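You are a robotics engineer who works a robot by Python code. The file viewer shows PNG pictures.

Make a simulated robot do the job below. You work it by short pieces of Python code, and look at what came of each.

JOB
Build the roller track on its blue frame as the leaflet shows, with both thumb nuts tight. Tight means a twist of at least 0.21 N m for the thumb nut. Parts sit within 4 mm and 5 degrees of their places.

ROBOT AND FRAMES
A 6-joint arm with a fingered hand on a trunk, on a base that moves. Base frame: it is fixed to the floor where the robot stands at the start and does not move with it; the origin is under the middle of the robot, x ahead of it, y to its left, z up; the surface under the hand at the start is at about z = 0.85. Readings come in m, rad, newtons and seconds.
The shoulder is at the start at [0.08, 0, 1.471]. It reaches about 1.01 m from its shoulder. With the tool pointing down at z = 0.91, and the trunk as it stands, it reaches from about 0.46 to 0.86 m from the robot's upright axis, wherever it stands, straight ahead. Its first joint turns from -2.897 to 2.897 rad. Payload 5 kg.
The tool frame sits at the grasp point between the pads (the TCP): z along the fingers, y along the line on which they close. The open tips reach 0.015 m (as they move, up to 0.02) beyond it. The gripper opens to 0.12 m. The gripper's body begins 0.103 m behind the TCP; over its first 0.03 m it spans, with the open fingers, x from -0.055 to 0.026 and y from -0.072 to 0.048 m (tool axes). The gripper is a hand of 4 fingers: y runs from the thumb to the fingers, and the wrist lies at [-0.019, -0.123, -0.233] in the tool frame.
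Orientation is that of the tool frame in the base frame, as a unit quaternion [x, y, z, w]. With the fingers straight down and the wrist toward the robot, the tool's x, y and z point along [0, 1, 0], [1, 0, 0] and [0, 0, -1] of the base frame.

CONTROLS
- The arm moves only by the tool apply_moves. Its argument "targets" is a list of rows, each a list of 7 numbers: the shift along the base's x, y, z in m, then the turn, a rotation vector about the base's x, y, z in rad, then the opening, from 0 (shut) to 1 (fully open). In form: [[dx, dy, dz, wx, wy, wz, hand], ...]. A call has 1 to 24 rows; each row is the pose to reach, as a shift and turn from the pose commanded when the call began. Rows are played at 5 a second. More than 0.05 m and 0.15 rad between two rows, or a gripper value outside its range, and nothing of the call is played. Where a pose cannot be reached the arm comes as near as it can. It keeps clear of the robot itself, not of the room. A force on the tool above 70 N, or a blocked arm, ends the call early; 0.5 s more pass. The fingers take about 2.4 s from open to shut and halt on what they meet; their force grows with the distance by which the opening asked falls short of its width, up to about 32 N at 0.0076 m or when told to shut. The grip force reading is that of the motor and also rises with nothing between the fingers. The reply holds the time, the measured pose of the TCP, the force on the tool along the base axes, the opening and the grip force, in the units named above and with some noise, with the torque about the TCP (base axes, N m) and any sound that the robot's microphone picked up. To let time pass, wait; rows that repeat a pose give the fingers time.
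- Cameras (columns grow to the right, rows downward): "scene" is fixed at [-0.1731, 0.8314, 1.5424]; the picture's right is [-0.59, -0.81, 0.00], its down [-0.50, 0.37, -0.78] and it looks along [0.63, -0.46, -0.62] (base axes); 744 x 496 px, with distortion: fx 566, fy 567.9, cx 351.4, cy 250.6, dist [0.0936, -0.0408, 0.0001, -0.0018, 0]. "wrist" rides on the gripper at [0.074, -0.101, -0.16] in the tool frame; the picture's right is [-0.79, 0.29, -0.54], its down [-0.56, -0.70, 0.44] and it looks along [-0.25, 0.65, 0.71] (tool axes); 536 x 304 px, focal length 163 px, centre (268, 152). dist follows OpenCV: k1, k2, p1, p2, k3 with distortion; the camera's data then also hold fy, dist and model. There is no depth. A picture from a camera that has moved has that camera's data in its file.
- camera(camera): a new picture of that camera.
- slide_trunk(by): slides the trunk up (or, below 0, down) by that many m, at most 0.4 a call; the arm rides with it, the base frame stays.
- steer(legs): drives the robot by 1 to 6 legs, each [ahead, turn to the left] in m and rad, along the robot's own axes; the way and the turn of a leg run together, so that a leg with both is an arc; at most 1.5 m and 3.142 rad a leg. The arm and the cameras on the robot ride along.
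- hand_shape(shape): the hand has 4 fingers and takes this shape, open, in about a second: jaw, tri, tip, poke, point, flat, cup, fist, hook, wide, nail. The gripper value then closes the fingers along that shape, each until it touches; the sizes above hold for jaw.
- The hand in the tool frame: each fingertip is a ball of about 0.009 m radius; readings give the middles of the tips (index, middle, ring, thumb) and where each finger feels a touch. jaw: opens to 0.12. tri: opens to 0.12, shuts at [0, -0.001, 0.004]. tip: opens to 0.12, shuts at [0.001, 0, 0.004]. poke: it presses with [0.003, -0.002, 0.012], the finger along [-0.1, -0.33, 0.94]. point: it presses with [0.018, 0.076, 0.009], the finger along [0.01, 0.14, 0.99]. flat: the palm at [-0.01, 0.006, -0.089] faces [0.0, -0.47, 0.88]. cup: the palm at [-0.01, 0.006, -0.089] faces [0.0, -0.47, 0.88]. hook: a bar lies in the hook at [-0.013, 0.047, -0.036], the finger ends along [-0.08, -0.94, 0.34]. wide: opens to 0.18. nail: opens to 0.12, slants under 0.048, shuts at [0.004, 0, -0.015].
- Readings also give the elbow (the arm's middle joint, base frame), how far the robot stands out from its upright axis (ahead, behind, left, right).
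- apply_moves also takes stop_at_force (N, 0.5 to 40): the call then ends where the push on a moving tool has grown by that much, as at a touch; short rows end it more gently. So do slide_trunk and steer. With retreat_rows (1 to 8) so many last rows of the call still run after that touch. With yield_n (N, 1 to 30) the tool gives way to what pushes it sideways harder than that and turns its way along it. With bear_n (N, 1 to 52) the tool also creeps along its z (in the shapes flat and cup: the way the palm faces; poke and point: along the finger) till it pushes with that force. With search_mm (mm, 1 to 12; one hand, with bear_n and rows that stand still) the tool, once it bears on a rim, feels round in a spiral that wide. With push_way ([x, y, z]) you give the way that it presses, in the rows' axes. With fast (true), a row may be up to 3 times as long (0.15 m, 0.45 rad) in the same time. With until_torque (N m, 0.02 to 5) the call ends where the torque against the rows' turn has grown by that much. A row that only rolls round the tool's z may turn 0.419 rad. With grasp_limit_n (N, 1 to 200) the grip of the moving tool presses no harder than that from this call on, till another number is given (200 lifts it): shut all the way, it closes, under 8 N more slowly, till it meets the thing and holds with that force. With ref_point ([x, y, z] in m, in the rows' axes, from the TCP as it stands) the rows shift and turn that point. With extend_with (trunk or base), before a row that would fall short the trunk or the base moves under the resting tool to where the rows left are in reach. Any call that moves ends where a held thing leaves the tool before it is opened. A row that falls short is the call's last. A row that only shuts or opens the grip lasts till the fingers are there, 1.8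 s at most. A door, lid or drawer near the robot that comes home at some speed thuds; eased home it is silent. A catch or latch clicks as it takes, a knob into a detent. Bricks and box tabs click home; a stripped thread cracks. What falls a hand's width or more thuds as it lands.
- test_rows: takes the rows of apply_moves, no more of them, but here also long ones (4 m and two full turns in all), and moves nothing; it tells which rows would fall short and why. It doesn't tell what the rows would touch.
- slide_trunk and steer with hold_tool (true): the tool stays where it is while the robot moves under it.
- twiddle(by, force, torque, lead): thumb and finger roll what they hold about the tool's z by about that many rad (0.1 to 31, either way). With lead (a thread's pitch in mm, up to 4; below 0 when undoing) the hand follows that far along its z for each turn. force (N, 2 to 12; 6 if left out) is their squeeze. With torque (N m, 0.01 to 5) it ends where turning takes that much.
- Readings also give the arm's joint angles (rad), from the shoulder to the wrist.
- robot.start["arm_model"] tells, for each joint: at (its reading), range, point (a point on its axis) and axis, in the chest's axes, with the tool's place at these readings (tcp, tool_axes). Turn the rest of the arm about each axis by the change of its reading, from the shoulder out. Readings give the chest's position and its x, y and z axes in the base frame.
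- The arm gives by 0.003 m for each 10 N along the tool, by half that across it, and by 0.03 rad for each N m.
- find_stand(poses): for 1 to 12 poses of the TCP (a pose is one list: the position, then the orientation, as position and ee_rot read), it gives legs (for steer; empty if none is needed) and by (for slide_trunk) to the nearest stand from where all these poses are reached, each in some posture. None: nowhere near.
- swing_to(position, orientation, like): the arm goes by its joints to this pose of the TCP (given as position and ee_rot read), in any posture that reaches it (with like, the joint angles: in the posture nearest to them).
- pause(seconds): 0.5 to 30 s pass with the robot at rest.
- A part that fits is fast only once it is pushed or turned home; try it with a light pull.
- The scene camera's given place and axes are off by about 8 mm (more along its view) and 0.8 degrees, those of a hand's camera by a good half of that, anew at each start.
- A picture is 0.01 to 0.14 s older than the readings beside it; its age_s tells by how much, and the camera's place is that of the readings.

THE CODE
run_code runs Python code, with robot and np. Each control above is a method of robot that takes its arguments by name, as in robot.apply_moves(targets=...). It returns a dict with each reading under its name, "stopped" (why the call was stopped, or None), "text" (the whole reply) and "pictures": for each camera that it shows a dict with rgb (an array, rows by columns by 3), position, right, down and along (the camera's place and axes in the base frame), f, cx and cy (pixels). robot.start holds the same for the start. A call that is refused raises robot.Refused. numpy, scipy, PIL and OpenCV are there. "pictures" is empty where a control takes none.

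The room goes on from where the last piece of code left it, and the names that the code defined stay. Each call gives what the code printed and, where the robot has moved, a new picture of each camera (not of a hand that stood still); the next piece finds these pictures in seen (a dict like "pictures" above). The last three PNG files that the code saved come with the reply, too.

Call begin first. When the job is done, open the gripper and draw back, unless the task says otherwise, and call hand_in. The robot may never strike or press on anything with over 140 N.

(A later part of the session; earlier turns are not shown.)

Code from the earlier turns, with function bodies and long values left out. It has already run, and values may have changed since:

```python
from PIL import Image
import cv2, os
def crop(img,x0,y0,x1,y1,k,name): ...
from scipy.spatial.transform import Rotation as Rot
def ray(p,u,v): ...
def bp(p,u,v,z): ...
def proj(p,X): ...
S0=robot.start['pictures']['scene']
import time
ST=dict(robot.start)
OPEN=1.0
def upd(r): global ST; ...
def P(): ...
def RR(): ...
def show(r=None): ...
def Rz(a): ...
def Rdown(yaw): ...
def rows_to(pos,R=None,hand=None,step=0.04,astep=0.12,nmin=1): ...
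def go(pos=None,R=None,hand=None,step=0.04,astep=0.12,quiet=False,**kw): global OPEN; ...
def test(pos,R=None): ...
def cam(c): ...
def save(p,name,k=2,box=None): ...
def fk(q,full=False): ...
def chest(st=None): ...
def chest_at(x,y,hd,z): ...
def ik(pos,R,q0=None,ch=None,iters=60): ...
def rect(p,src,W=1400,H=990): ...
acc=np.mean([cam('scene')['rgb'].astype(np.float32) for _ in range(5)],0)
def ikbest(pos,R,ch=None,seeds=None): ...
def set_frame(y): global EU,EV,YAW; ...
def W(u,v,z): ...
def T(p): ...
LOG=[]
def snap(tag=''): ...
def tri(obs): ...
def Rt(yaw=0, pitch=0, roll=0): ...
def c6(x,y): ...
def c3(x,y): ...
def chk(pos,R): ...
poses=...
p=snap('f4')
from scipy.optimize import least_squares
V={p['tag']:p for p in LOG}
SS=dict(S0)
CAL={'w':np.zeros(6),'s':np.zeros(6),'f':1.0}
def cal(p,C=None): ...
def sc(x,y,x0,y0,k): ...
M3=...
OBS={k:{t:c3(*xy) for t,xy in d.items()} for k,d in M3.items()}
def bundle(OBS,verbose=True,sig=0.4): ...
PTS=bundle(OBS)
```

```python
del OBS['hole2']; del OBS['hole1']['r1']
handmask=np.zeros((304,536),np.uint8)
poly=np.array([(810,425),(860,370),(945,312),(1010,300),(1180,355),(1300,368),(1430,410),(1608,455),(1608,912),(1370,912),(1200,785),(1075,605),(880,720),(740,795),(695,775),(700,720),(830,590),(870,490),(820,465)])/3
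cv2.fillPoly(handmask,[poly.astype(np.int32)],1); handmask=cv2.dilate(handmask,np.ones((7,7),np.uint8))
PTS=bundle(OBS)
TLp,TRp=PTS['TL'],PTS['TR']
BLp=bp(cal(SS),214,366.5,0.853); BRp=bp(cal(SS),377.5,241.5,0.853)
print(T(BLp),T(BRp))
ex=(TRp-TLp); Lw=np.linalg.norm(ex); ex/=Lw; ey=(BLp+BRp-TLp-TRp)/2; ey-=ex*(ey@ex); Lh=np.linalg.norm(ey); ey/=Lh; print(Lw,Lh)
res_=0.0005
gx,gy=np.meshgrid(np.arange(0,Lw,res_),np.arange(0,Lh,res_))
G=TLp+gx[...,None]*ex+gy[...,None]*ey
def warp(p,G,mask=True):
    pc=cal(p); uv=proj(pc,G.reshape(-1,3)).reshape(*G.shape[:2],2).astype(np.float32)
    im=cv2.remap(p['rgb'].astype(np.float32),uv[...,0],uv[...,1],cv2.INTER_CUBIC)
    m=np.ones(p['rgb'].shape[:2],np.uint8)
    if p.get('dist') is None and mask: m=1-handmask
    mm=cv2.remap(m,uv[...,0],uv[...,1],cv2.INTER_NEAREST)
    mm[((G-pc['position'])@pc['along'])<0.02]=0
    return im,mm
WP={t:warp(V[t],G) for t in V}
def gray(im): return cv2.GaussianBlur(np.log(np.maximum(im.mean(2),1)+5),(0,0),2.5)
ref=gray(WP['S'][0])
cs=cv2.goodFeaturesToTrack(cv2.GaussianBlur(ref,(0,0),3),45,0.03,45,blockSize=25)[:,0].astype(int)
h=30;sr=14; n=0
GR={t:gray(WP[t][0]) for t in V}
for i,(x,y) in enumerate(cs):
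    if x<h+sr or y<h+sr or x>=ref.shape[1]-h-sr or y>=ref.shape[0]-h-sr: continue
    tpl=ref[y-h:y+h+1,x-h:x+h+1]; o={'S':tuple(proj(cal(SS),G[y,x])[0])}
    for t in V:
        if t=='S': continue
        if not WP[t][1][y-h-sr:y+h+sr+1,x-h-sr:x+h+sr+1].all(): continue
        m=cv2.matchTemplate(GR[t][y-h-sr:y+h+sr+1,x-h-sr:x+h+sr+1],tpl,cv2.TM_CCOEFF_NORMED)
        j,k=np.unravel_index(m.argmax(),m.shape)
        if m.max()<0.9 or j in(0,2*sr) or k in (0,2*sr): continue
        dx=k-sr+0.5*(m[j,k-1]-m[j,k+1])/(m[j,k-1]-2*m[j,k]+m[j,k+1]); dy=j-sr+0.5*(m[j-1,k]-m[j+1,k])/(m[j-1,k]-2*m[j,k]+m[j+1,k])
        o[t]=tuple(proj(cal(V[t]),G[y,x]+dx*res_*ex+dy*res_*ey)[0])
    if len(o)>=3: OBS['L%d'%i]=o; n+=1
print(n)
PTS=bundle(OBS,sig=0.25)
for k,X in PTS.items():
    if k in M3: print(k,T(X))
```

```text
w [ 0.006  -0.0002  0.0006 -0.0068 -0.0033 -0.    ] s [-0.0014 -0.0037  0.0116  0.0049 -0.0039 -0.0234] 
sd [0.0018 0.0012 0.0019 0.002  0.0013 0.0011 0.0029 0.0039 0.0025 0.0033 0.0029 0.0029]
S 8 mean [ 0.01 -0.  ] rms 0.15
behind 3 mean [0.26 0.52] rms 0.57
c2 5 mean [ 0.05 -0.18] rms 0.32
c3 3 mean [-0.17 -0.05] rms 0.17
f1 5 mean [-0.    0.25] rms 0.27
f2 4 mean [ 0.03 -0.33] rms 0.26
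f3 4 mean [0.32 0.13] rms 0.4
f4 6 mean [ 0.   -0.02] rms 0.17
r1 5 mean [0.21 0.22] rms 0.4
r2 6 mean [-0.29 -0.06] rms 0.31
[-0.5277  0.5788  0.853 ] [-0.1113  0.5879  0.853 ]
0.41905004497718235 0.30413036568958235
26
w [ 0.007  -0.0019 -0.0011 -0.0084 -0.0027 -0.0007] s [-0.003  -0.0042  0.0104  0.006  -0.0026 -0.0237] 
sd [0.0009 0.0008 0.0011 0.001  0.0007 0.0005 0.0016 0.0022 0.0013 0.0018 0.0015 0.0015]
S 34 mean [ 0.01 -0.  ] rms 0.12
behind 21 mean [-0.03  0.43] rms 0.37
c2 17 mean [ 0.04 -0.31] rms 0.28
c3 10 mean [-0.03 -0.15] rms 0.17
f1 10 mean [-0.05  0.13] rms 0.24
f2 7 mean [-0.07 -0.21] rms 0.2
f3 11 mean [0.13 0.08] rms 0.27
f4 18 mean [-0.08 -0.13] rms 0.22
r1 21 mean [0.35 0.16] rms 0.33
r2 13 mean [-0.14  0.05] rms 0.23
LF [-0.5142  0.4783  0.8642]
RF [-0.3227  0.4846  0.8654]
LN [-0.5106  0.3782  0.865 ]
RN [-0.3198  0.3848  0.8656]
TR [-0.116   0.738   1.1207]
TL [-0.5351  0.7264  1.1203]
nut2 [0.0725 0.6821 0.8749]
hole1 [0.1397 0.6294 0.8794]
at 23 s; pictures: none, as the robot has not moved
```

```python
from PIL import ImageDraw
def overlay(p,name,box=None,k=4,pts=(),lines=(),circ=(),gain=1.0,C=None):
    pc=cal(p,C); img=np.clip(p['rgb'].astype(float)*gain,0,255).astype(np.uint8)
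    if box is None: box=(0,0,img.shape[1],img.shape[0])
    x0,y0,x1,y1=box
    im=Image.fromarray(img[y0:y1,x0:x1]).resize((int((x1-x0)*k),int((y1-y0)*k)),Image.BICUBIC); d=ImageDraw.Draw(im)
    f=lambda X:(proj(pc,X)+.5-[x0,y0])*k-.5
    for X in pts:
        u,v=f(X)[0]; d.line([u-5,v,u+5,v],fill=(255,0,255)); d.line([u,v-5,u,v+5],fill=(255,0,255))
    for L in lines:
        L=np.array(L)
        if (((L-pc['position'])@pc['along'])<0.02).any(): continue
        d.line([tuple(a) for a in f(L)],fill=(0,255,0))
    for X,r in circ:
        w=X-pc['position']; w/=np.linalg.norm(w); a=np.cross(w,[0.3,0.2,1]); a/=np.linalg.norm(a); b=np.cross(w,a)
        th=np.linspace(0,2*np.pi,30); d.line([tuple(a_) for a_ in f(X+r*(np.outer(np.cos(th),a)+np.outer(np.sin(th),b)))],fill=(255,255,0))
    if name: im.save(name)
    return im
def tips(st=None):
    st=st or ST
    return np.array(st['position'])+Rot.from_quat(st['ee_rot']).apply(np.array(st['fingertips']))
p=V['f4']
overlay(p,'a.png',(220,110,340,280),6,circ=[(x,0.009) for x in tips()],gain=1.6)
overlay(seen['scene'],'b.png',(340,170,480,260),8,circ=[(x,0.009) for x in tips()],gain=1.6)
overlay(p,'c.png',(220,110,340,280),6,circ=[(x,0.009) for x in tips()],gain=1.6,C={'w':np.zeros(6),'s':np.zeros(6)})
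```

```text
at 23 s; pictures: a.png, b.png, c.png
```

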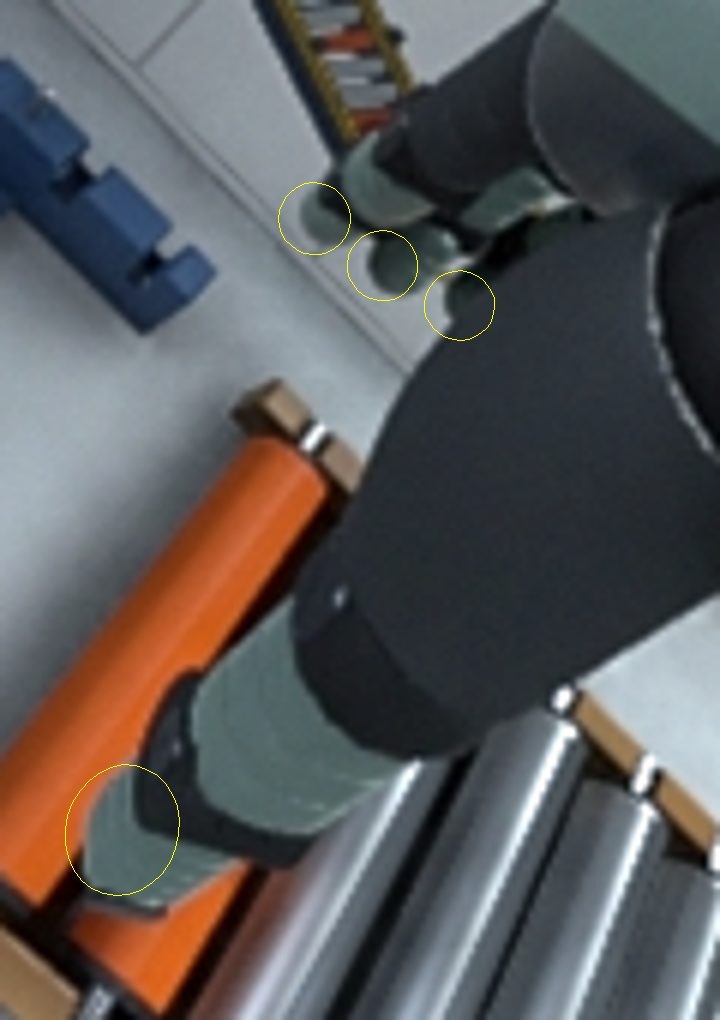

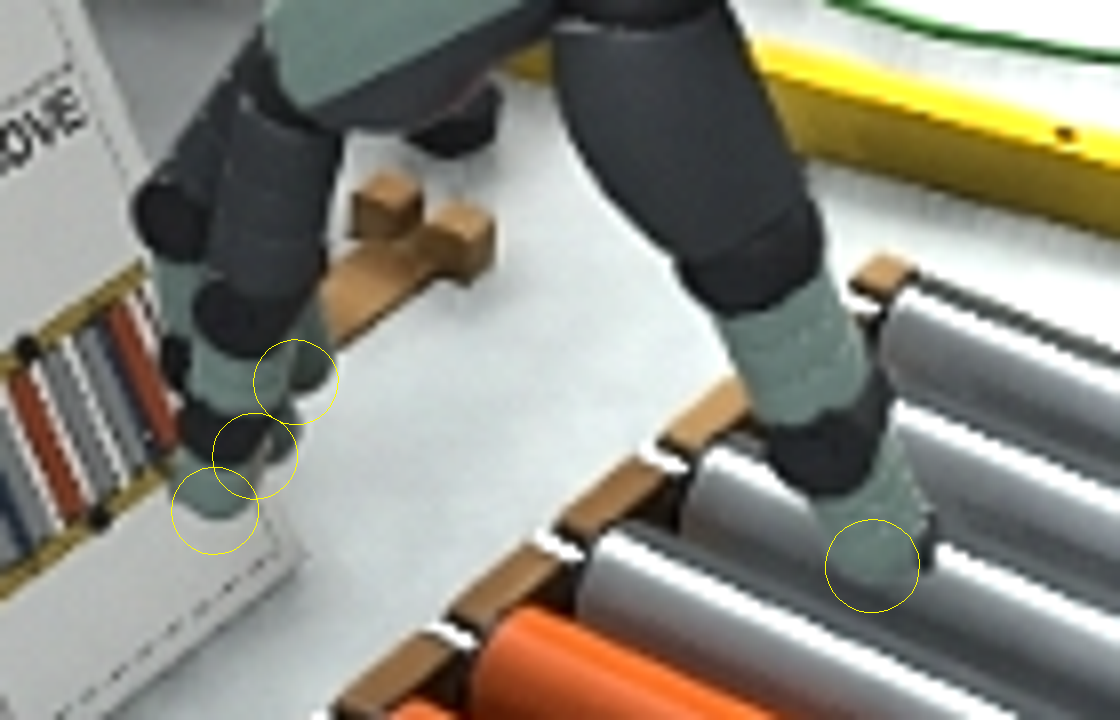

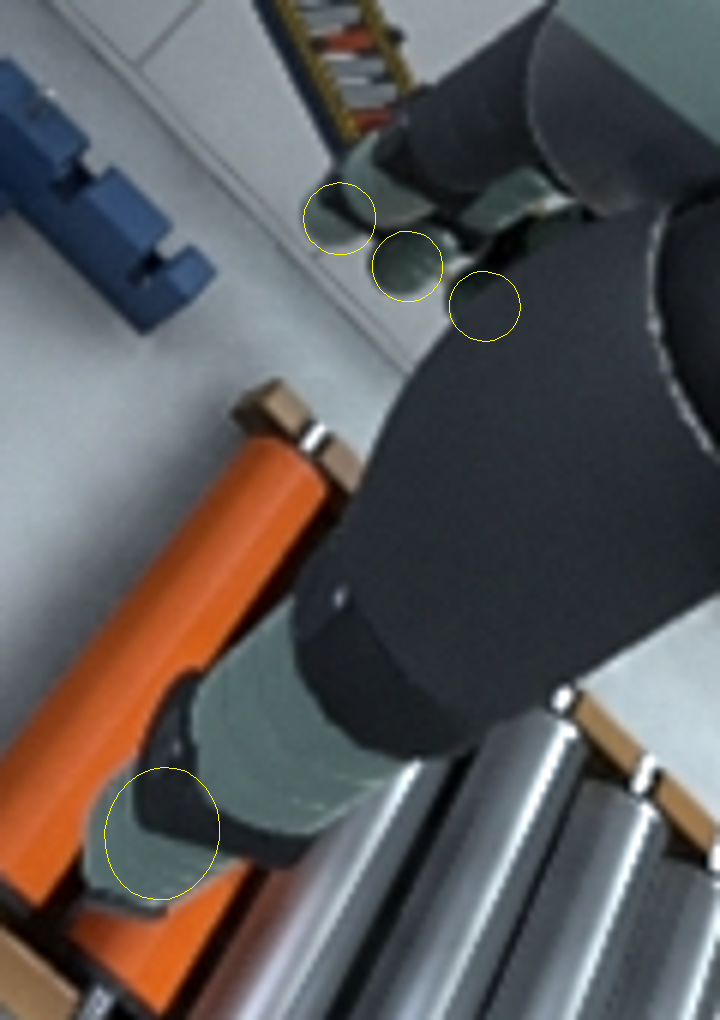

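```python
go(W(-0.417,0.43,1.0),Rt(70,0))
r=upd(robot.hand_shape(shape='tip')); print(r['fingertips'])
def hold(n=2,hand=None,**kw):
    global OPEN
    if hand is not None: OPEN=hand
    return upd(robot.apply_moves(targets=[[0,0,0,0,0,0,float(OPEN)]]*n,**kw))
r=hold(1,0.05); r=hold(4); print(r['text'])
go(W(-0.417,0.43,0.895),Rt(70,0))
p=snap('t1'); s=cam('scene')
overlay(p,'a.png',(200,110,380,280),6,circ=[(x,0.009) for x in tips()],gain=1.6)
overlay(s,'b.png',(270,300,410,420),8,circ=[(x,0.009) for x in tips()],gain=1.6)
```

```text
t 25.1 pos [0.3107, 0.512, 0.9995] q [0.048, 0.999, 0.001, 0.001] F [-0.3, -0.1, 0.4] M [0.05, 0.01, 0.01] w 0.1199 g 0.1 stop None
[[0.0011, 0.0676, 0.0031], [-0.0128, -0.0044, -0.0501], [-0.033, -0.0086, -0.0635], [0.0004, -0.0699, 0.0021]]
clock: 30.0
position: [0.3111, 0.5117, 0.9993]
ee_rot: [0.048, 0.999, 0.001, 0.001]
contact_force: [0.0, 0.7, -0.3]
mean force: [-0.02, -0.15, -0.01]
moment: [0.01, -0.04, 0.05]
width: 0.0053
grip_force: 0.0
shape: tip
fingertips: [[0.0013, 0.0122, 0.0046], [-0.0115, -0.0049, -0.056], [-0.0331, -0.0084, -0.0652], [0.0002, -0.0135, 0.0032]]
joint angles: [-1.019, 0.202, 0.0, 1.684, 0.278, -1.3, -0.45]
elbow: [0.1434, 0.1022, 1.1633]
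joints allow a turn about the tool's z of: [2.269, -2.269]
trunk travel left (down, up): [-0.835, 0.005]
robot x, y, heading: [-0.0024, 0.0012, -0.001]
stands out: [0.377, 0.296, 0.562, 0.338]
chest position: [-0.0006, 0.0009, 1.5547]
chest axes: [[1.0, 0.0, 0.0], [0.0, 1.0, -0.0001], [0.0, 0.0001, 1.0]]
t 31.1 pos [0.3135, 0.5123, 0.8951] q [0.048, 0.999, 0.0, 0.0] F [0.1, 0.3, -0.4] M [-0.03, -0.01, 0.01] w 0.0053 g 0.0 stop None
at 31 s; pictures: scene, wrist, a.png, b.png
```

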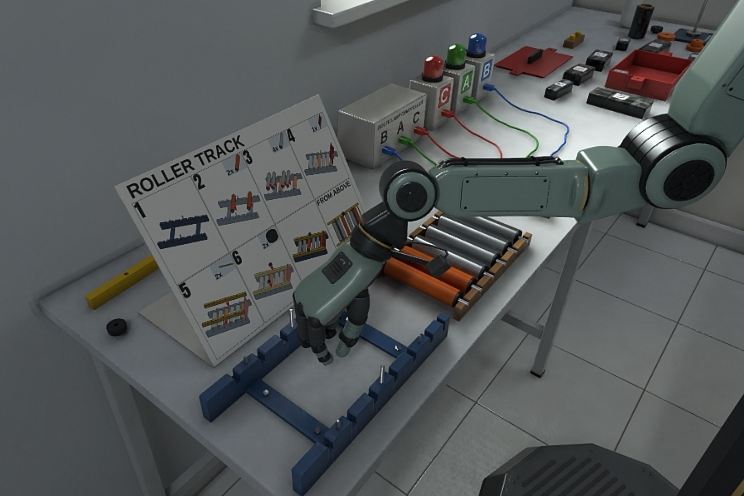

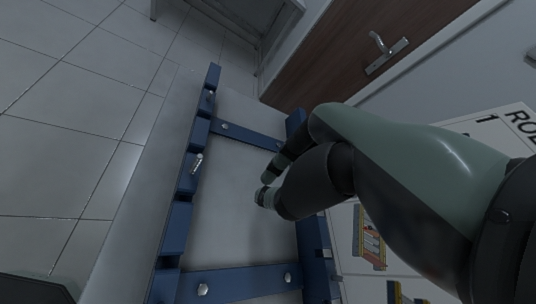

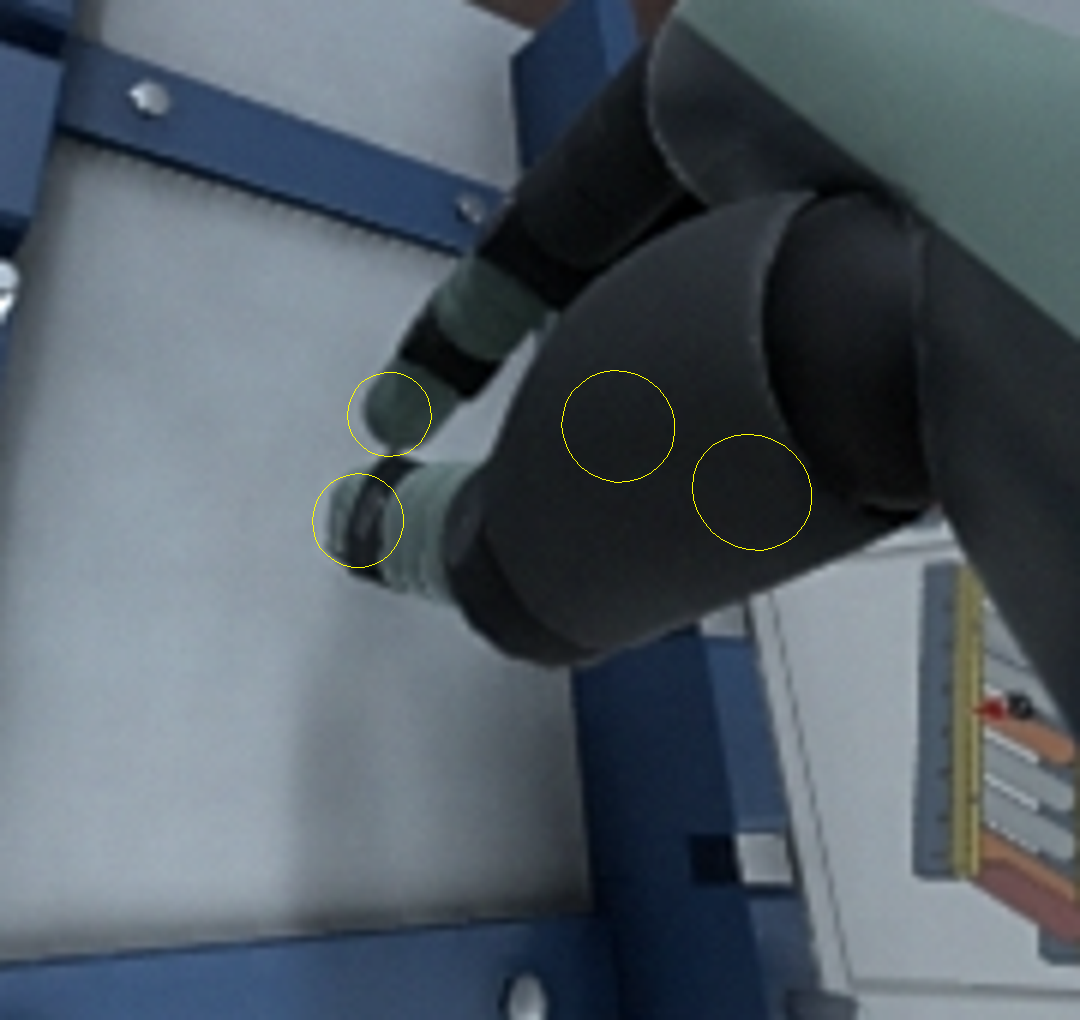

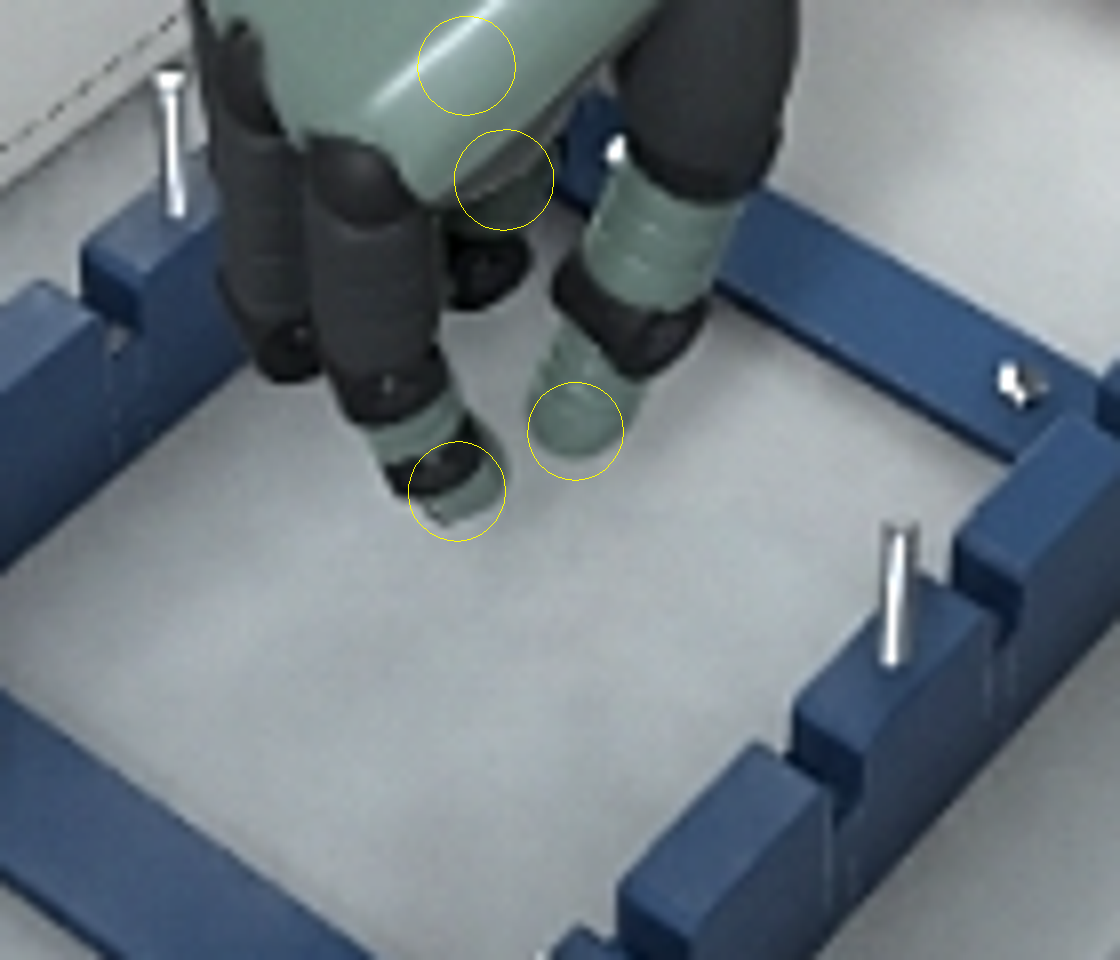

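```python
def touch(d,f=3,step=0.003,**kw):
    d=np.array(d,float); n=int(min(24,max(1,np.ceil(np.linalg.norm(d)/step))))
    rows=[[float(x) for x in list(d*(i+1)/n)+[0,0,0,OPEN]] for i in range(n)]
    return upd(robot.apply_moves(targets=rows,stop_at_force=f,**kw))
def shift(d,step=0.01,R=None,**kw):
    return go(P()+np.array(d,float),R,step=step,**kw)
r=touch([0,0,-0.045],3,0.002); print(r['text'])
r=upd(robot.pause(seconds=0.6)); print(r['text'])
p=snap('t2'); s=cam('scene'); TOUCH=[(dict(ST),s)]
overlay(s,'b.png',(270,300,410,420),8,circ=[(x,0.009) for x in tips()],gain=1.6)
print(T(tips()))
shift([0,0,0.03])
```

```text
clock: 35.0
position: [0.3128, 0.5116, 0.8678]
ee_rot: [0.048, 0.999, 0.001, 0.001]
contact_force: [-0.5, 0.6, 1.0]
moment: [0.01, -0.01, 0.01]
width: 0.0053
grip_force: 0.1
shape: tip
fingertips: [[0.0013, 0.0122, 0.0046], [-0.0123, -0.0051, -0.0558], [-0.0331, -0.0084, -0.0652], [0.0002, -0.0135, 0.0032]]
touch: [[0.0057, 0.0134, 0.0157], -, -, -]
joint angles: [-1.016, 0.202, 0.0, 1.292, 0.34, -0.925, -0.585]
elbow: [0.1413, 0.1017, 1.162]
joints allow a turn about the tool's z of: [2.094, -1.222]
trunk travel left (down, up): [-0.834, 0.006]
robot x, y, heading: [-0.0024, 0.0012, -0.001]
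stands out: [0.379, 0.296, 0.562, 0.338]
chest position: [-0.0007, 0.0008, 1.5547]
chest axes: [[1.0, 0.0, 0.0001], [0.0, 1.0, 0.0], [-0.0001, 0.0, 1.0]]
stopped in row 17: the force on the tool changed by as much as was asked; the commanded pose now lies on the row's line, as far along as the tool got
clock: 35.6
position: [0.3129, 0.5116, 0.8677]
ee_rot: [0.048, 0.999, 0.001, 0.001]
contact_force: [0.4, -0.7, 1.0]
mean force: [-0.05, -0.07, 1.07]
moment: [0.01, 0.0, 0.02]
width: 0.0065
grip_force: 0.0
shape: tip
fingertips: [[0.0013, 0.0122, 0.0046], [-0.011, -0.0038, -0.0567], [-0.0331, -0.0084, -0.0652], [0.0002, -0.0135, 0.0032]]
touch: [[0.0057, 0.0147, 0.0161], -, -, -]
joint angles: [-1.016, 0.202, 0.0, 1.29, 0.339, -0.925, -0.585]
elbow: [0.1413, 0.1017, 1.162]
trunk travel left (down, up): [-0.834, 0.006]
robot x, y, heading: [-0.0024, 0.0012, -0.001]
stands out: [0.379, 0.296, 0.562, 0.338]
chest position: [-0.0006, 0.0008, 1.5547]
chest axes: [[1.0, 0.0, 0.0], [0.0, 1.0, 0.0], [0.0, 0.0, 1.0]]
[[-0.4289  0.434   0.8631]
 [-0.4096  0.4399  0.9244]
 [-0.3977  0.4591  0.9329]
 [-0.4043  0.4262  0.8645]]
t 36.8 pos [0.3126, 0.5099, 0.8964] q [0.048, 0.999, 0.001, 0.001] F [-0.7, -0.6, 0.3] M [0.03, 0.0, -0.01] w 0.0068 g 0.0 stop None
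at 37 s; pictures: scene, wrist, b.png
```

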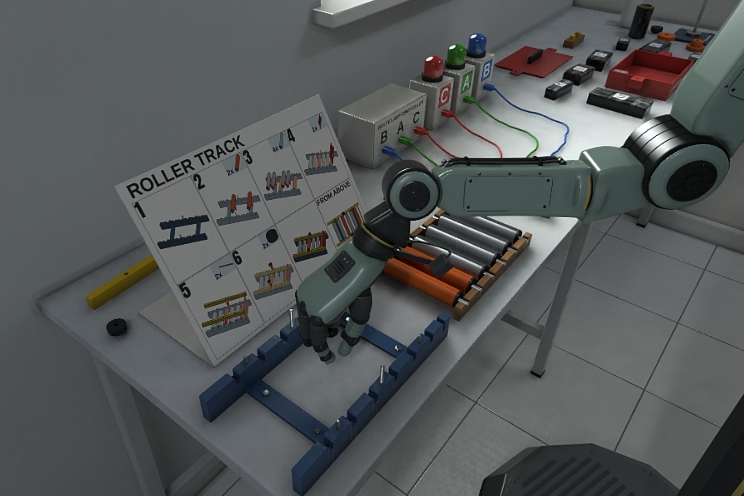

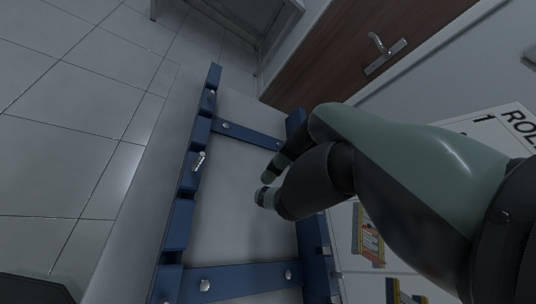

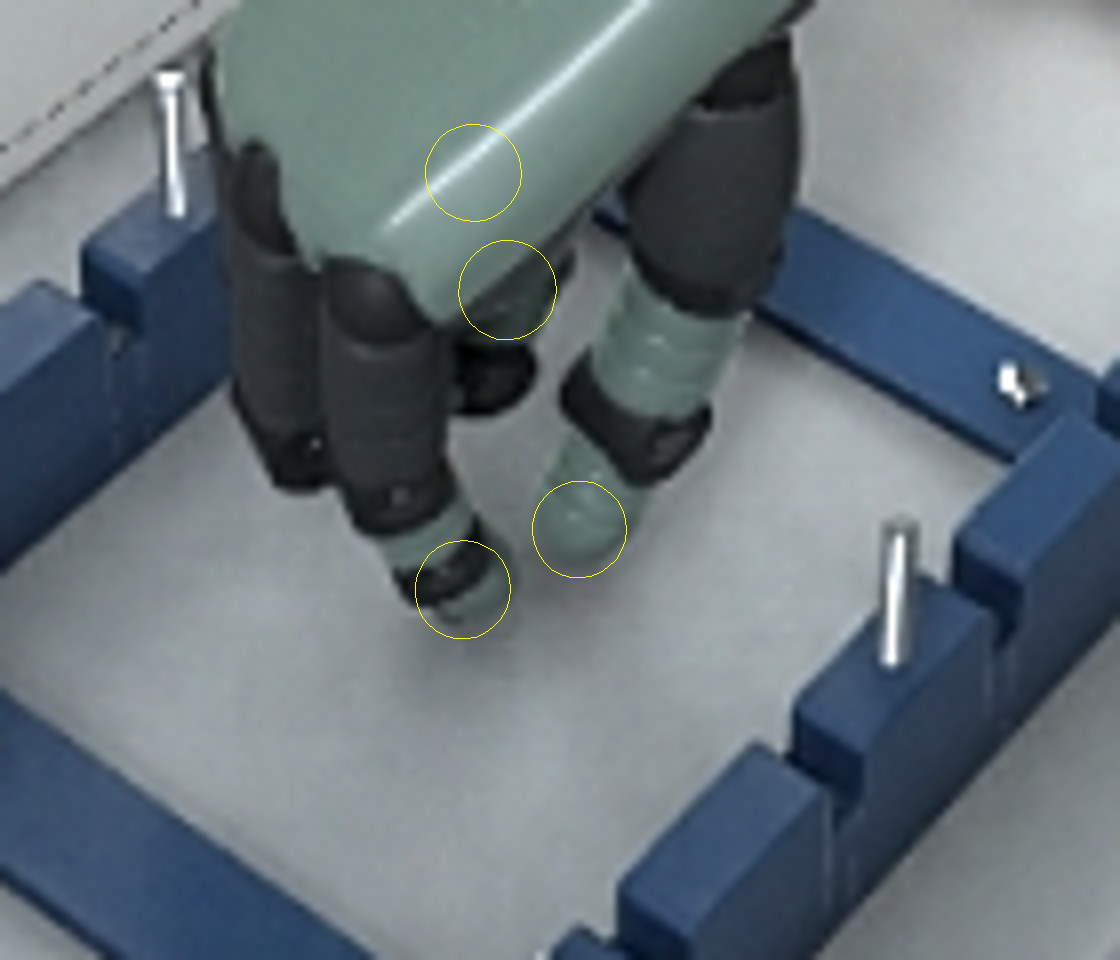

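```python
V={p['tag']:p for p in LOG}; V['S']=SS
ZT=0.852
NEW={'bNRo':dict(f1=(514,684),r1=(305,391),r2=(538,438)),
     'bFRi':dict(r1=(590,337),r2=(777,463),f4=(732,497)),
     'bFLi':dict(f3=(501,317),f4=(345,112))}
for k,d in NEW.items(): OBS[k]={t:c3(*xy) for t,xy in d.items()}
OBS['bFRi']['S']=sc(737,165,180,250,4); OBS['bFLi']['S']=sc(123,689,180,250,4)
OBS['LN']['t1']=sc(150,98,200,110,6); OBS['LF']['t1']=sc(472,207,200,110,6); OBS['RF']['t1']=sc(524,997,200,110,6)
ZFIX={k:ZT for k in NEW}
def toolpt(p,x): return p['pos']+p['R'].apply(x)
FIX=[('f4',toolpt(V['f4'],[0.0079,0.0681,0.0045]),sc(332,212,220,110,6),1.0),('f4',toolpt(V['f4'],[-0.0143,0.069,0.0048]),sc(402,262,220,110,6),1.0),
     ('t1',toolpt(V['t1'],[0.0013,0.0122,0.0046]),sc(402,412,200,110,6),1.0),
     ('S',toolpt(V['t2'],[0.0002,-0.0135,0.0032]),sc(583,518,270,300,8),1.0),('S',toolpt(V['t1'],[0.0002,-0.0135,0.0032]),sc(582,413,270,300,8),1.0)]
from scipy.sparse import lil_matrix
DV={}
def calv(t,C=None,dv=None):
    pc=cal(V[t],C); dv=DV.get(t) if dv is None else dv
    if dv is None or t=='S': return pc
    Rm=Rot.from_rotvec(dv[3:]).as_matrix(); c=V[t]['pos']
    pc['position']=c+Rm@(pc['position']-c)+dv[:3]
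    for k in ('right','down','along'): pc[k]=Rm@pc[k]
    return pc
def bundle2(OBS,sig=0.2):
    keys=list(OBS); tags=sorted({t for k in keys for t in OBS[k]}); nt=len(tags)
    X0=np.array([tri([(cal(V[t]),*uv) for t,uv in OBS[k].items()])[0] for k in keys])
    idx={t:([i for i,k in enumerate(keys) if t in OBS[k]],np.array([OBS[k][t] for k in keys if t in OBS[k]]),np.array([[0.15 if k[0]=='L' and k[1].isdigit() else 0.35] for k in keys if t in OBS[k]])) for t in tags}
    def res(x):
        C={'w':x[:6],'s':x[6:12]}; D=x[12:12+6*nt].reshape(-1,6); X=x[12+6*nt:].reshape(-1,3); out=[]
        pcs={t:calv(t,C,D[j]) for j,t in enumerate(tags)}
        for t in tags: out.append(((proj(pcs[t],X[idx[t][0]])-idx[t][1])/idx[t][2]).ravel())
        for t,Xf,uv,s_ in FIX: out.append((proj(cal(V[t],C),Xf)[0]-uv)/s_)
        out.append(np.array([(X[keys.index(k),2]-z)/0.001 for k,z in ZFIX.items()]))
        out+= [x[:3]/0.003,x[3:6]/0.007,x[6:9]/0.008,x[9:12]/0.014,D[:,:3].ravel()/0.0004,D[:,3:].ravel()/0.0015]
        return np.concatenate(out)
    s=least_squares(res,np.r_[CAL['w'],CAL['s'],np.zeros(6*nt),X0.ravel()],loss='soft_l1',f_scale=2,x_scale=0.001,max_nfev=15)
    CAL['w']=s.x[:6]; CAL['s']=s.x[6:12]; X=s.x[12+6*nt:].reshape(-1,3); D=s.x[12:12+6*nt].reshape(-1,6)
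    cov=np.linalg.inv(s.jac.T@s.jac)
    print('w',CAL['w'],'s',CAL['s'],'\nsd',np.sqrt(np.diag(cov))[:12])
    for j,t in enumerate(tags):
        DV[t]=D[j]; e=proj(calv(t),X[idx[t][0]])-idx[t][1]; print(t,len(e),'rms',np.sqrt((e**2).mean()).round(2),D[j]*1000)
    for t,Xf,uv,s_ in FIX: print('fix',proj(cal(V[t]),Xf)[0]-uv)
    return dict(zip(keys,X))
t0=time.time(); PTS=bundle2(OBS); print(time.time()-t0)
for k,X in PTS.items():
    if k in M3 or k in NEW: print(k,T(X))
```

```text
w [ 0.0041  0.0005  0.0015 -0.0041 -0.0024 -0.0013] s [ 0.0025  0.0025  0.0125  0.0088 -0.0084 -0.0199] 
sd [0.0005 0.0006 0.0006 0.0014 0.0011 0.0009 0.0019 0.0018 0.0011 0.0018 0.0019 0.0017]
S 36 rms 0.17 [-0.  0. -0.  0. -0.  0.]
behind 21 rms 0.16 [-0.2825 -0.1866 -0.6263 -0.3985  0.9616  0.8937]
c2 17 rms 0.15 [ 0.0719  0.2284  0.3856  1.1007 -1.6475  0.0377]
c3 10 rms 0.14 [-0.0596  0.3104  0.0442  0.2078  0.3391 -0.1467]
f1 11 rms 0.19 [ 0.3251  0.1539 -0.3665 -0.6764 -0.1739 -0.3068]
f2 7 rms 0.12 [-0.14    0.5315  0.0379  0.9944  0.2062  0.1353]
f3 12 rms 0.23 [ 0.4657 -0.1798 -0.1395  0.1012  0.0735 -0.7554]
f4 20 rms 0.12 [-0.2134  0.1492  0.1868  0.0215 -0.5273  0.6005]
r1 23 rms 0.17 [ 0.3079 -1.4595  0.2853 -0.3655 -0.3843 -0.362 ]
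r2 15 rms 0.33 [-0.0812 -0.2589 -0.2883 -0.8918  0.9044 -0.8464]
t1 3 rms 0.28 [-0.1815  0.0848  0.418  -0.0435  0.0039  0.5774]
fix [-0.9521  0.1274]
fix [-1.2425 -0.2316]
fix [ 0.0838 -0.4792]
fix [-0.2336 -1.1202]
fix [-0.6881 -0.3913]
2.9664299488067627
LF [-0.5152  0.4774  0.8607]
RF [-0.324   0.4842  0.8608]
LN [-0.5115  0.3773  0.8609]
RN [-0.3206  0.3843  0.8604]
TR [-0.1171  0.7371  1.1174]
TL [-0.5357  0.7251  1.1169]
nut2 [0.0717 0.6827 0.87  ]
hole1 [0.1387 0.6303 0.875 ]
bNRo [-0.241   0.3445  0.8524]
bFRi [-0.2459  0.5162  0.8527]
bFLi [-0.5947  0.5033  0.8516]
at 37 s; pictures: none, as the robot has not moved
```

```python
set_frame(16.6)
for k,X in PTS.items():
    if k in M3 or k in NEW: print(k,T(X))
def tri3(d):
    obs=[(calv(t),*(c3(*xy) if t!='S' else xy)) for t,xy in d.items()]
    X,e=tri(obs); return T(X),np.abs(e).max()
Sc=lambda x,y: sc(x,y,180,250,4)
print('studN top',tri3(dict(f4=(176,410),f3=(571,742),f2=(585,745),S=sc(900,526,270,300,8))))
print('studN bot',tri3(dict(f4=(231,441),r1=(158,82),f1=(611,390),S=sc(891,662,270,300,8))))
print('studF top',tri3(dict(f4=(568,234),f3=(773,445),r2=(794,247),r1=(502,80),S=sc(169,75,270,300,8))))
print('studF bot',tri3(dict(f4=(565,272),f3=(753,457),r2=(776,273),r1=(498,120),S=sc(177,213,270,300,8))))
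print('pinNR top',tri3(dict(f4=(399,597),f3=(736,828),f1=(582,515),r2=(572,286),r1=(225,198),S=Sc(958,341))))
print('pinNL top',tri3(dict(f3=(364,629),f2=(546,524),f1=(637,274),r2=(576,104),S=Sc(631,681))))
print('NL top corner',tri3(dict(f3=(168,541),f2=(507,394),S=Sc(487,903))))
def ortho(p,u0,u1,v0,v1,z,res=0.0003,gain=1.8,grid=0.01):
    gu,gv=np.meshgrid(np.arange(u0,u1,res),np.arange(v1,v0,-res))
    G=gu[...,None]*EU+gv[...,None]*EV+np.array([0,0,z])
    pc=calv(p) if isinstance(p,str) else cal(p)
    uv=proj(pc,G.reshape(-1,3)).reshape(*G.shape[:2],2).astype(np.float32)
    im=cv2.remap(pc['rgb'].astype(np.float32),uv[...,0],uv[...,1],cv2.INTER_CUBIC)
    im=Image.fromarray(np.clip(im*gain,0,255).astype(np.uint8)); d=ImageDraw.Draw(im)
    if grid:
        for u in np.arange(np.ceil(u0/grid)*grid,u1,grid):
            x=(u-u0)/res; big=abs(round(u/grid))%2==0
            d.line([x,0,x,10 if big else 5],fill=(255,255,0))
            if big: d.text((x+2,10),'%d'%round(u*1000),fill=(255,255,0))
            for v in np.arange(np.ceil(v0/grid)*grid,v1,grid):
                y=(v1-v)/res; d.rectangle([x-.5,y-.5,x+.5,y+.5],fill=(0,255,0))
        for v in np.arange(np.ceil(v0/grid)*grid,v1,grid):
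            y=(v1-v)/res; d.text((2,y-5),'%d'%round(v*1000),fill=(255,255,0))
    return im
def stack(ims,name,horiz=False):
    if horiz:
        o=Image.new('RGB',(sum(i.width+4 for i in ims),max(i.height for i in ims))); x=0
        for i in ims: o.paste(i,(x,0)); x+=i.width+4
    else:
        o=Image.new('RGB',(max(i.width for i in ims),sum(i.height+4 for i in ims))); y=0
        for i in ims: o.paste(i,(0,y)); y+=i.height+4
    o.save(name)
```

```text
LF [-0.4974  0.4959  0.8607]
RF [-0.3061  0.4957  0.8608]
LN [-0.4974  0.3957  0.8609]
RN [-0.3063  0.3958  0.8604]
TR [-0.09    0.7409  1.1174]
TL [-0.5087  0.7443  1.1169]
nut2 [0.0967 0.6796 0.87  ]
hole1 [0.1617 0.6248 0.875 ]
bNRo [-0.2282  0.3531  0.8524]
bFRi [-0.2268  0.5248  0.8527]
bFLi [-0.5759  0.5248  0.8516]
studN top (array([-0.4019,  0.3605,  0.9302]), np.float64(1.9))
studN bot (array([-0.402 ,  0.3612,  0.8962]), np.float64(1.0))
studF top (array([-0.4006,  0.5324,  0.9308]), np.float64(0.8))
studF bot (array([-0.4015,  0.5328,  0.8973]), np.float64(0.9))
pinNR top (array([-0.3061,  0.3598,  0.9118]), np.float64(0.9))
pinNL top (array([-0.4972,  0.3604,  0.913 ]), np.float64(0.8))
NL top corner (array([-0.5748,  0.3524,  0.8971]), np.float64(0.5))
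at 37 s; pictures: none, as the robot has not moved
```

```python
stack([ortho(t,-0.59,-0.21,0.34,0.385,0.897,0.00025,2.2) for t in ('f3','f4','f2','f1','S')],'a.png')
stack([ortho(t,-0.59,-0.21,0.51,0.555,0.897,0.00025,2.2) for t in ('f3','f4','f2','r1','S')],'b.png')
print('rack NL top',tri3(dict(r1=(336,433),r2=(541,486),f4=(590,765),f1=(496,782),S=sc(622,840,330,140,5))))
print('axle0 N end',tri3(dict(r1=(355,471),r2=(538,525),f4=(628,801),f1=(479,847),S=sc(692,819,330,140,5))))
print('axle1 N end',tri3(dict(r1=(398,546),r2=(533,612),f4=(692,858),S=sc(758,749,330,140,5))))
print('axle0 F end',tri3(dict(c2=(302,441),c3=(160,803),S=sc(247,598,330,140,5))))
print('axle5 F end',tri3(dict(c2=(449,794),c3=(662,739),S=sc(573,336,330,140,5))))
print('axle5 N end',tri3(dict(r1=(582,867),S=sc(990,503,330,140,5))))
```

```text
rack NL top (array([-0.1865,  0.3561,  0.8766]), np.float64(4.4))
axle0 N end (array([-0.1616,  0.3531,  0.8761]), np.float64(1.0))
axle1 N end (array([-0.1156,  0.3529,  0.8757]), np.float64(0.6))
axle0 F end (array([-0.1598,  0.5381,  0.8755]), np.float64(0.6))
axle5 F end (array([0.0705, 0.5372, 0.8741]), np.float64(0.5))
axle5 N end (array([0.069 , 0.3524, 0.8753]), np.float64(0.9))
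at 37 s; pictures: a.png, b.png
```

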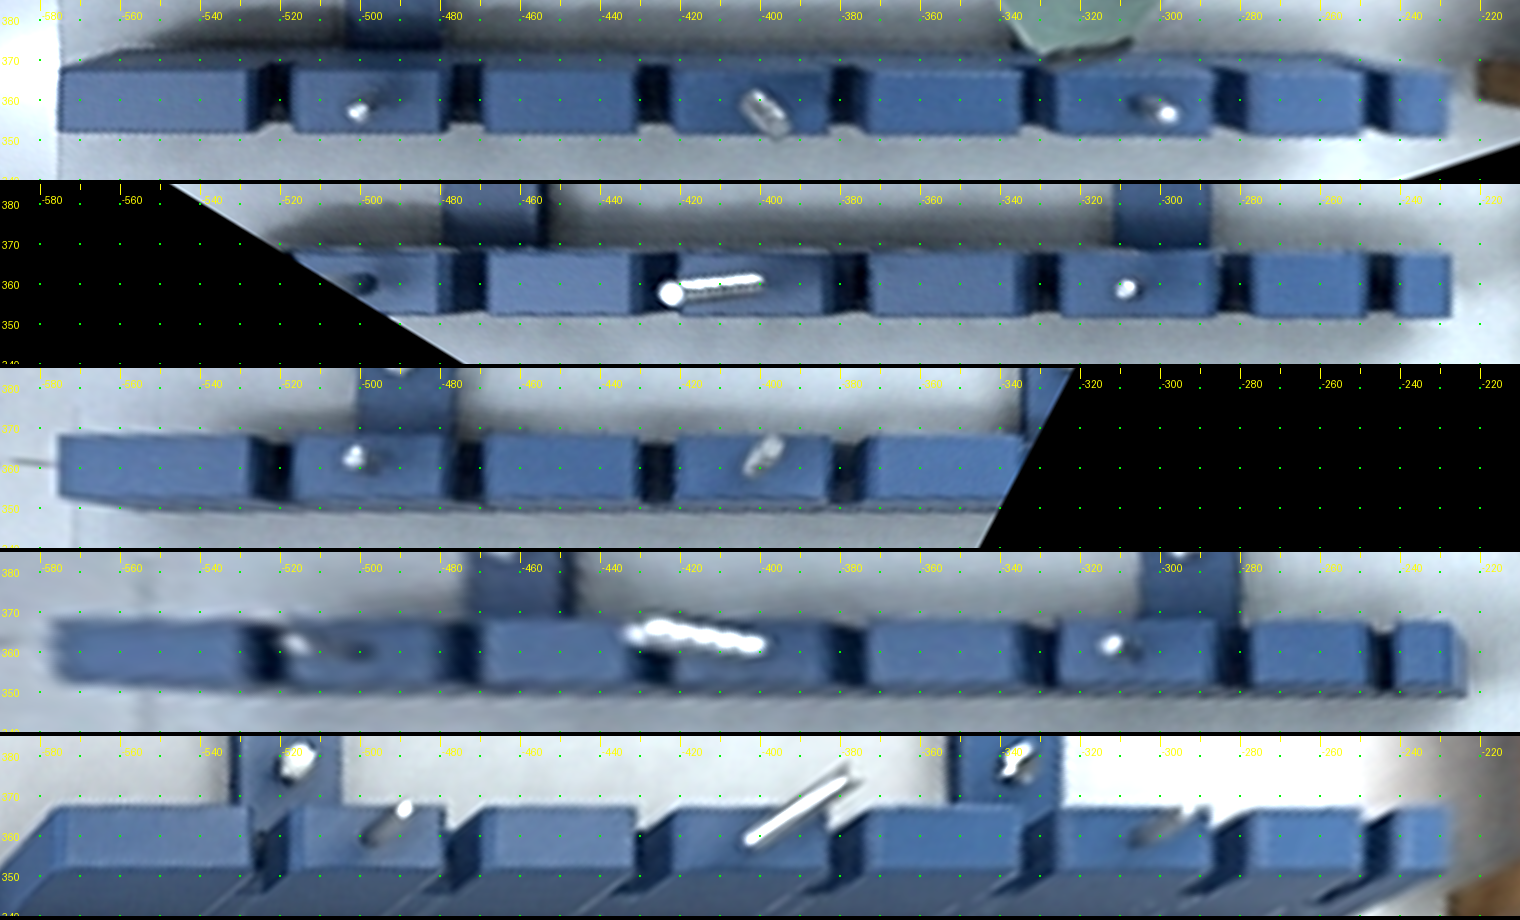

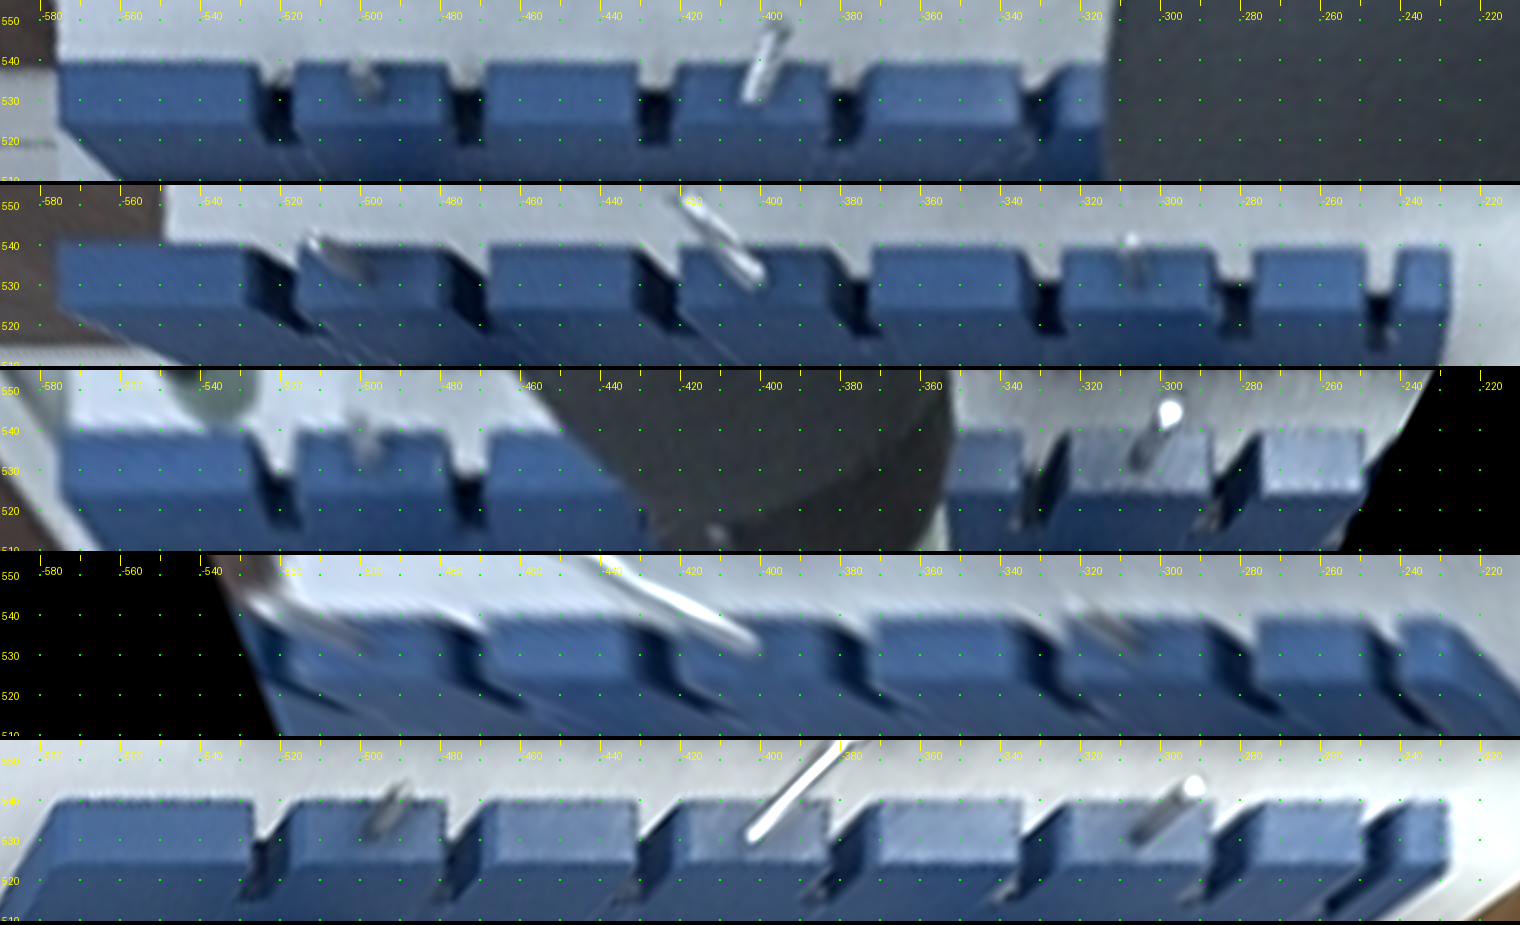

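```python
stack([ortho(t,-0.20,0.10,0.335,0.555,0.8755,0.0004,1.8) for t in ('r1','r2')],'a.png',True)
stack([ortho(t,-0.20,0.10,0.335,0.555,0.8755,0.0004,1.8) for t in ('c2','f4')],'b.png',True)
def cyl_lines(pc,A,B,r):
    ax=(B-A)/np.linalg.norm(B-A); w=pc['position']-A; w=w-ax*(w@ax); D=np.linalg.norm(w); w/=D; n=np.cross(ax,w)
    c=r/D; s=np.sqrt(1-c*c); out=[]
    for sg in (1,-1):
        o=r*(c*w+sg*s*n); out.append([A+o+(B-A)*t for t in np.linspace(0,1,6)])
    th=np.linspace(0,2*np.pi,40)
    for E in (A,B): out.append(E+r*(np.outer(np.cos(th),w)+np.outer(np.sin(th),n)))
    return out
p=V['r2']; L=[]
for i in range(5): L+=cyl_lines(cal(p),W(-0.1615+0.046*i,0.3705,0.8755),W(-0.160+0.046*i,0.5205,0.8755),0.016)
overlay(p,'c.png',(160,150,310,304),7,lines=L,gain=1.8)
```

```text
at 37 s; pictures: a.png, b.png, c.png
```

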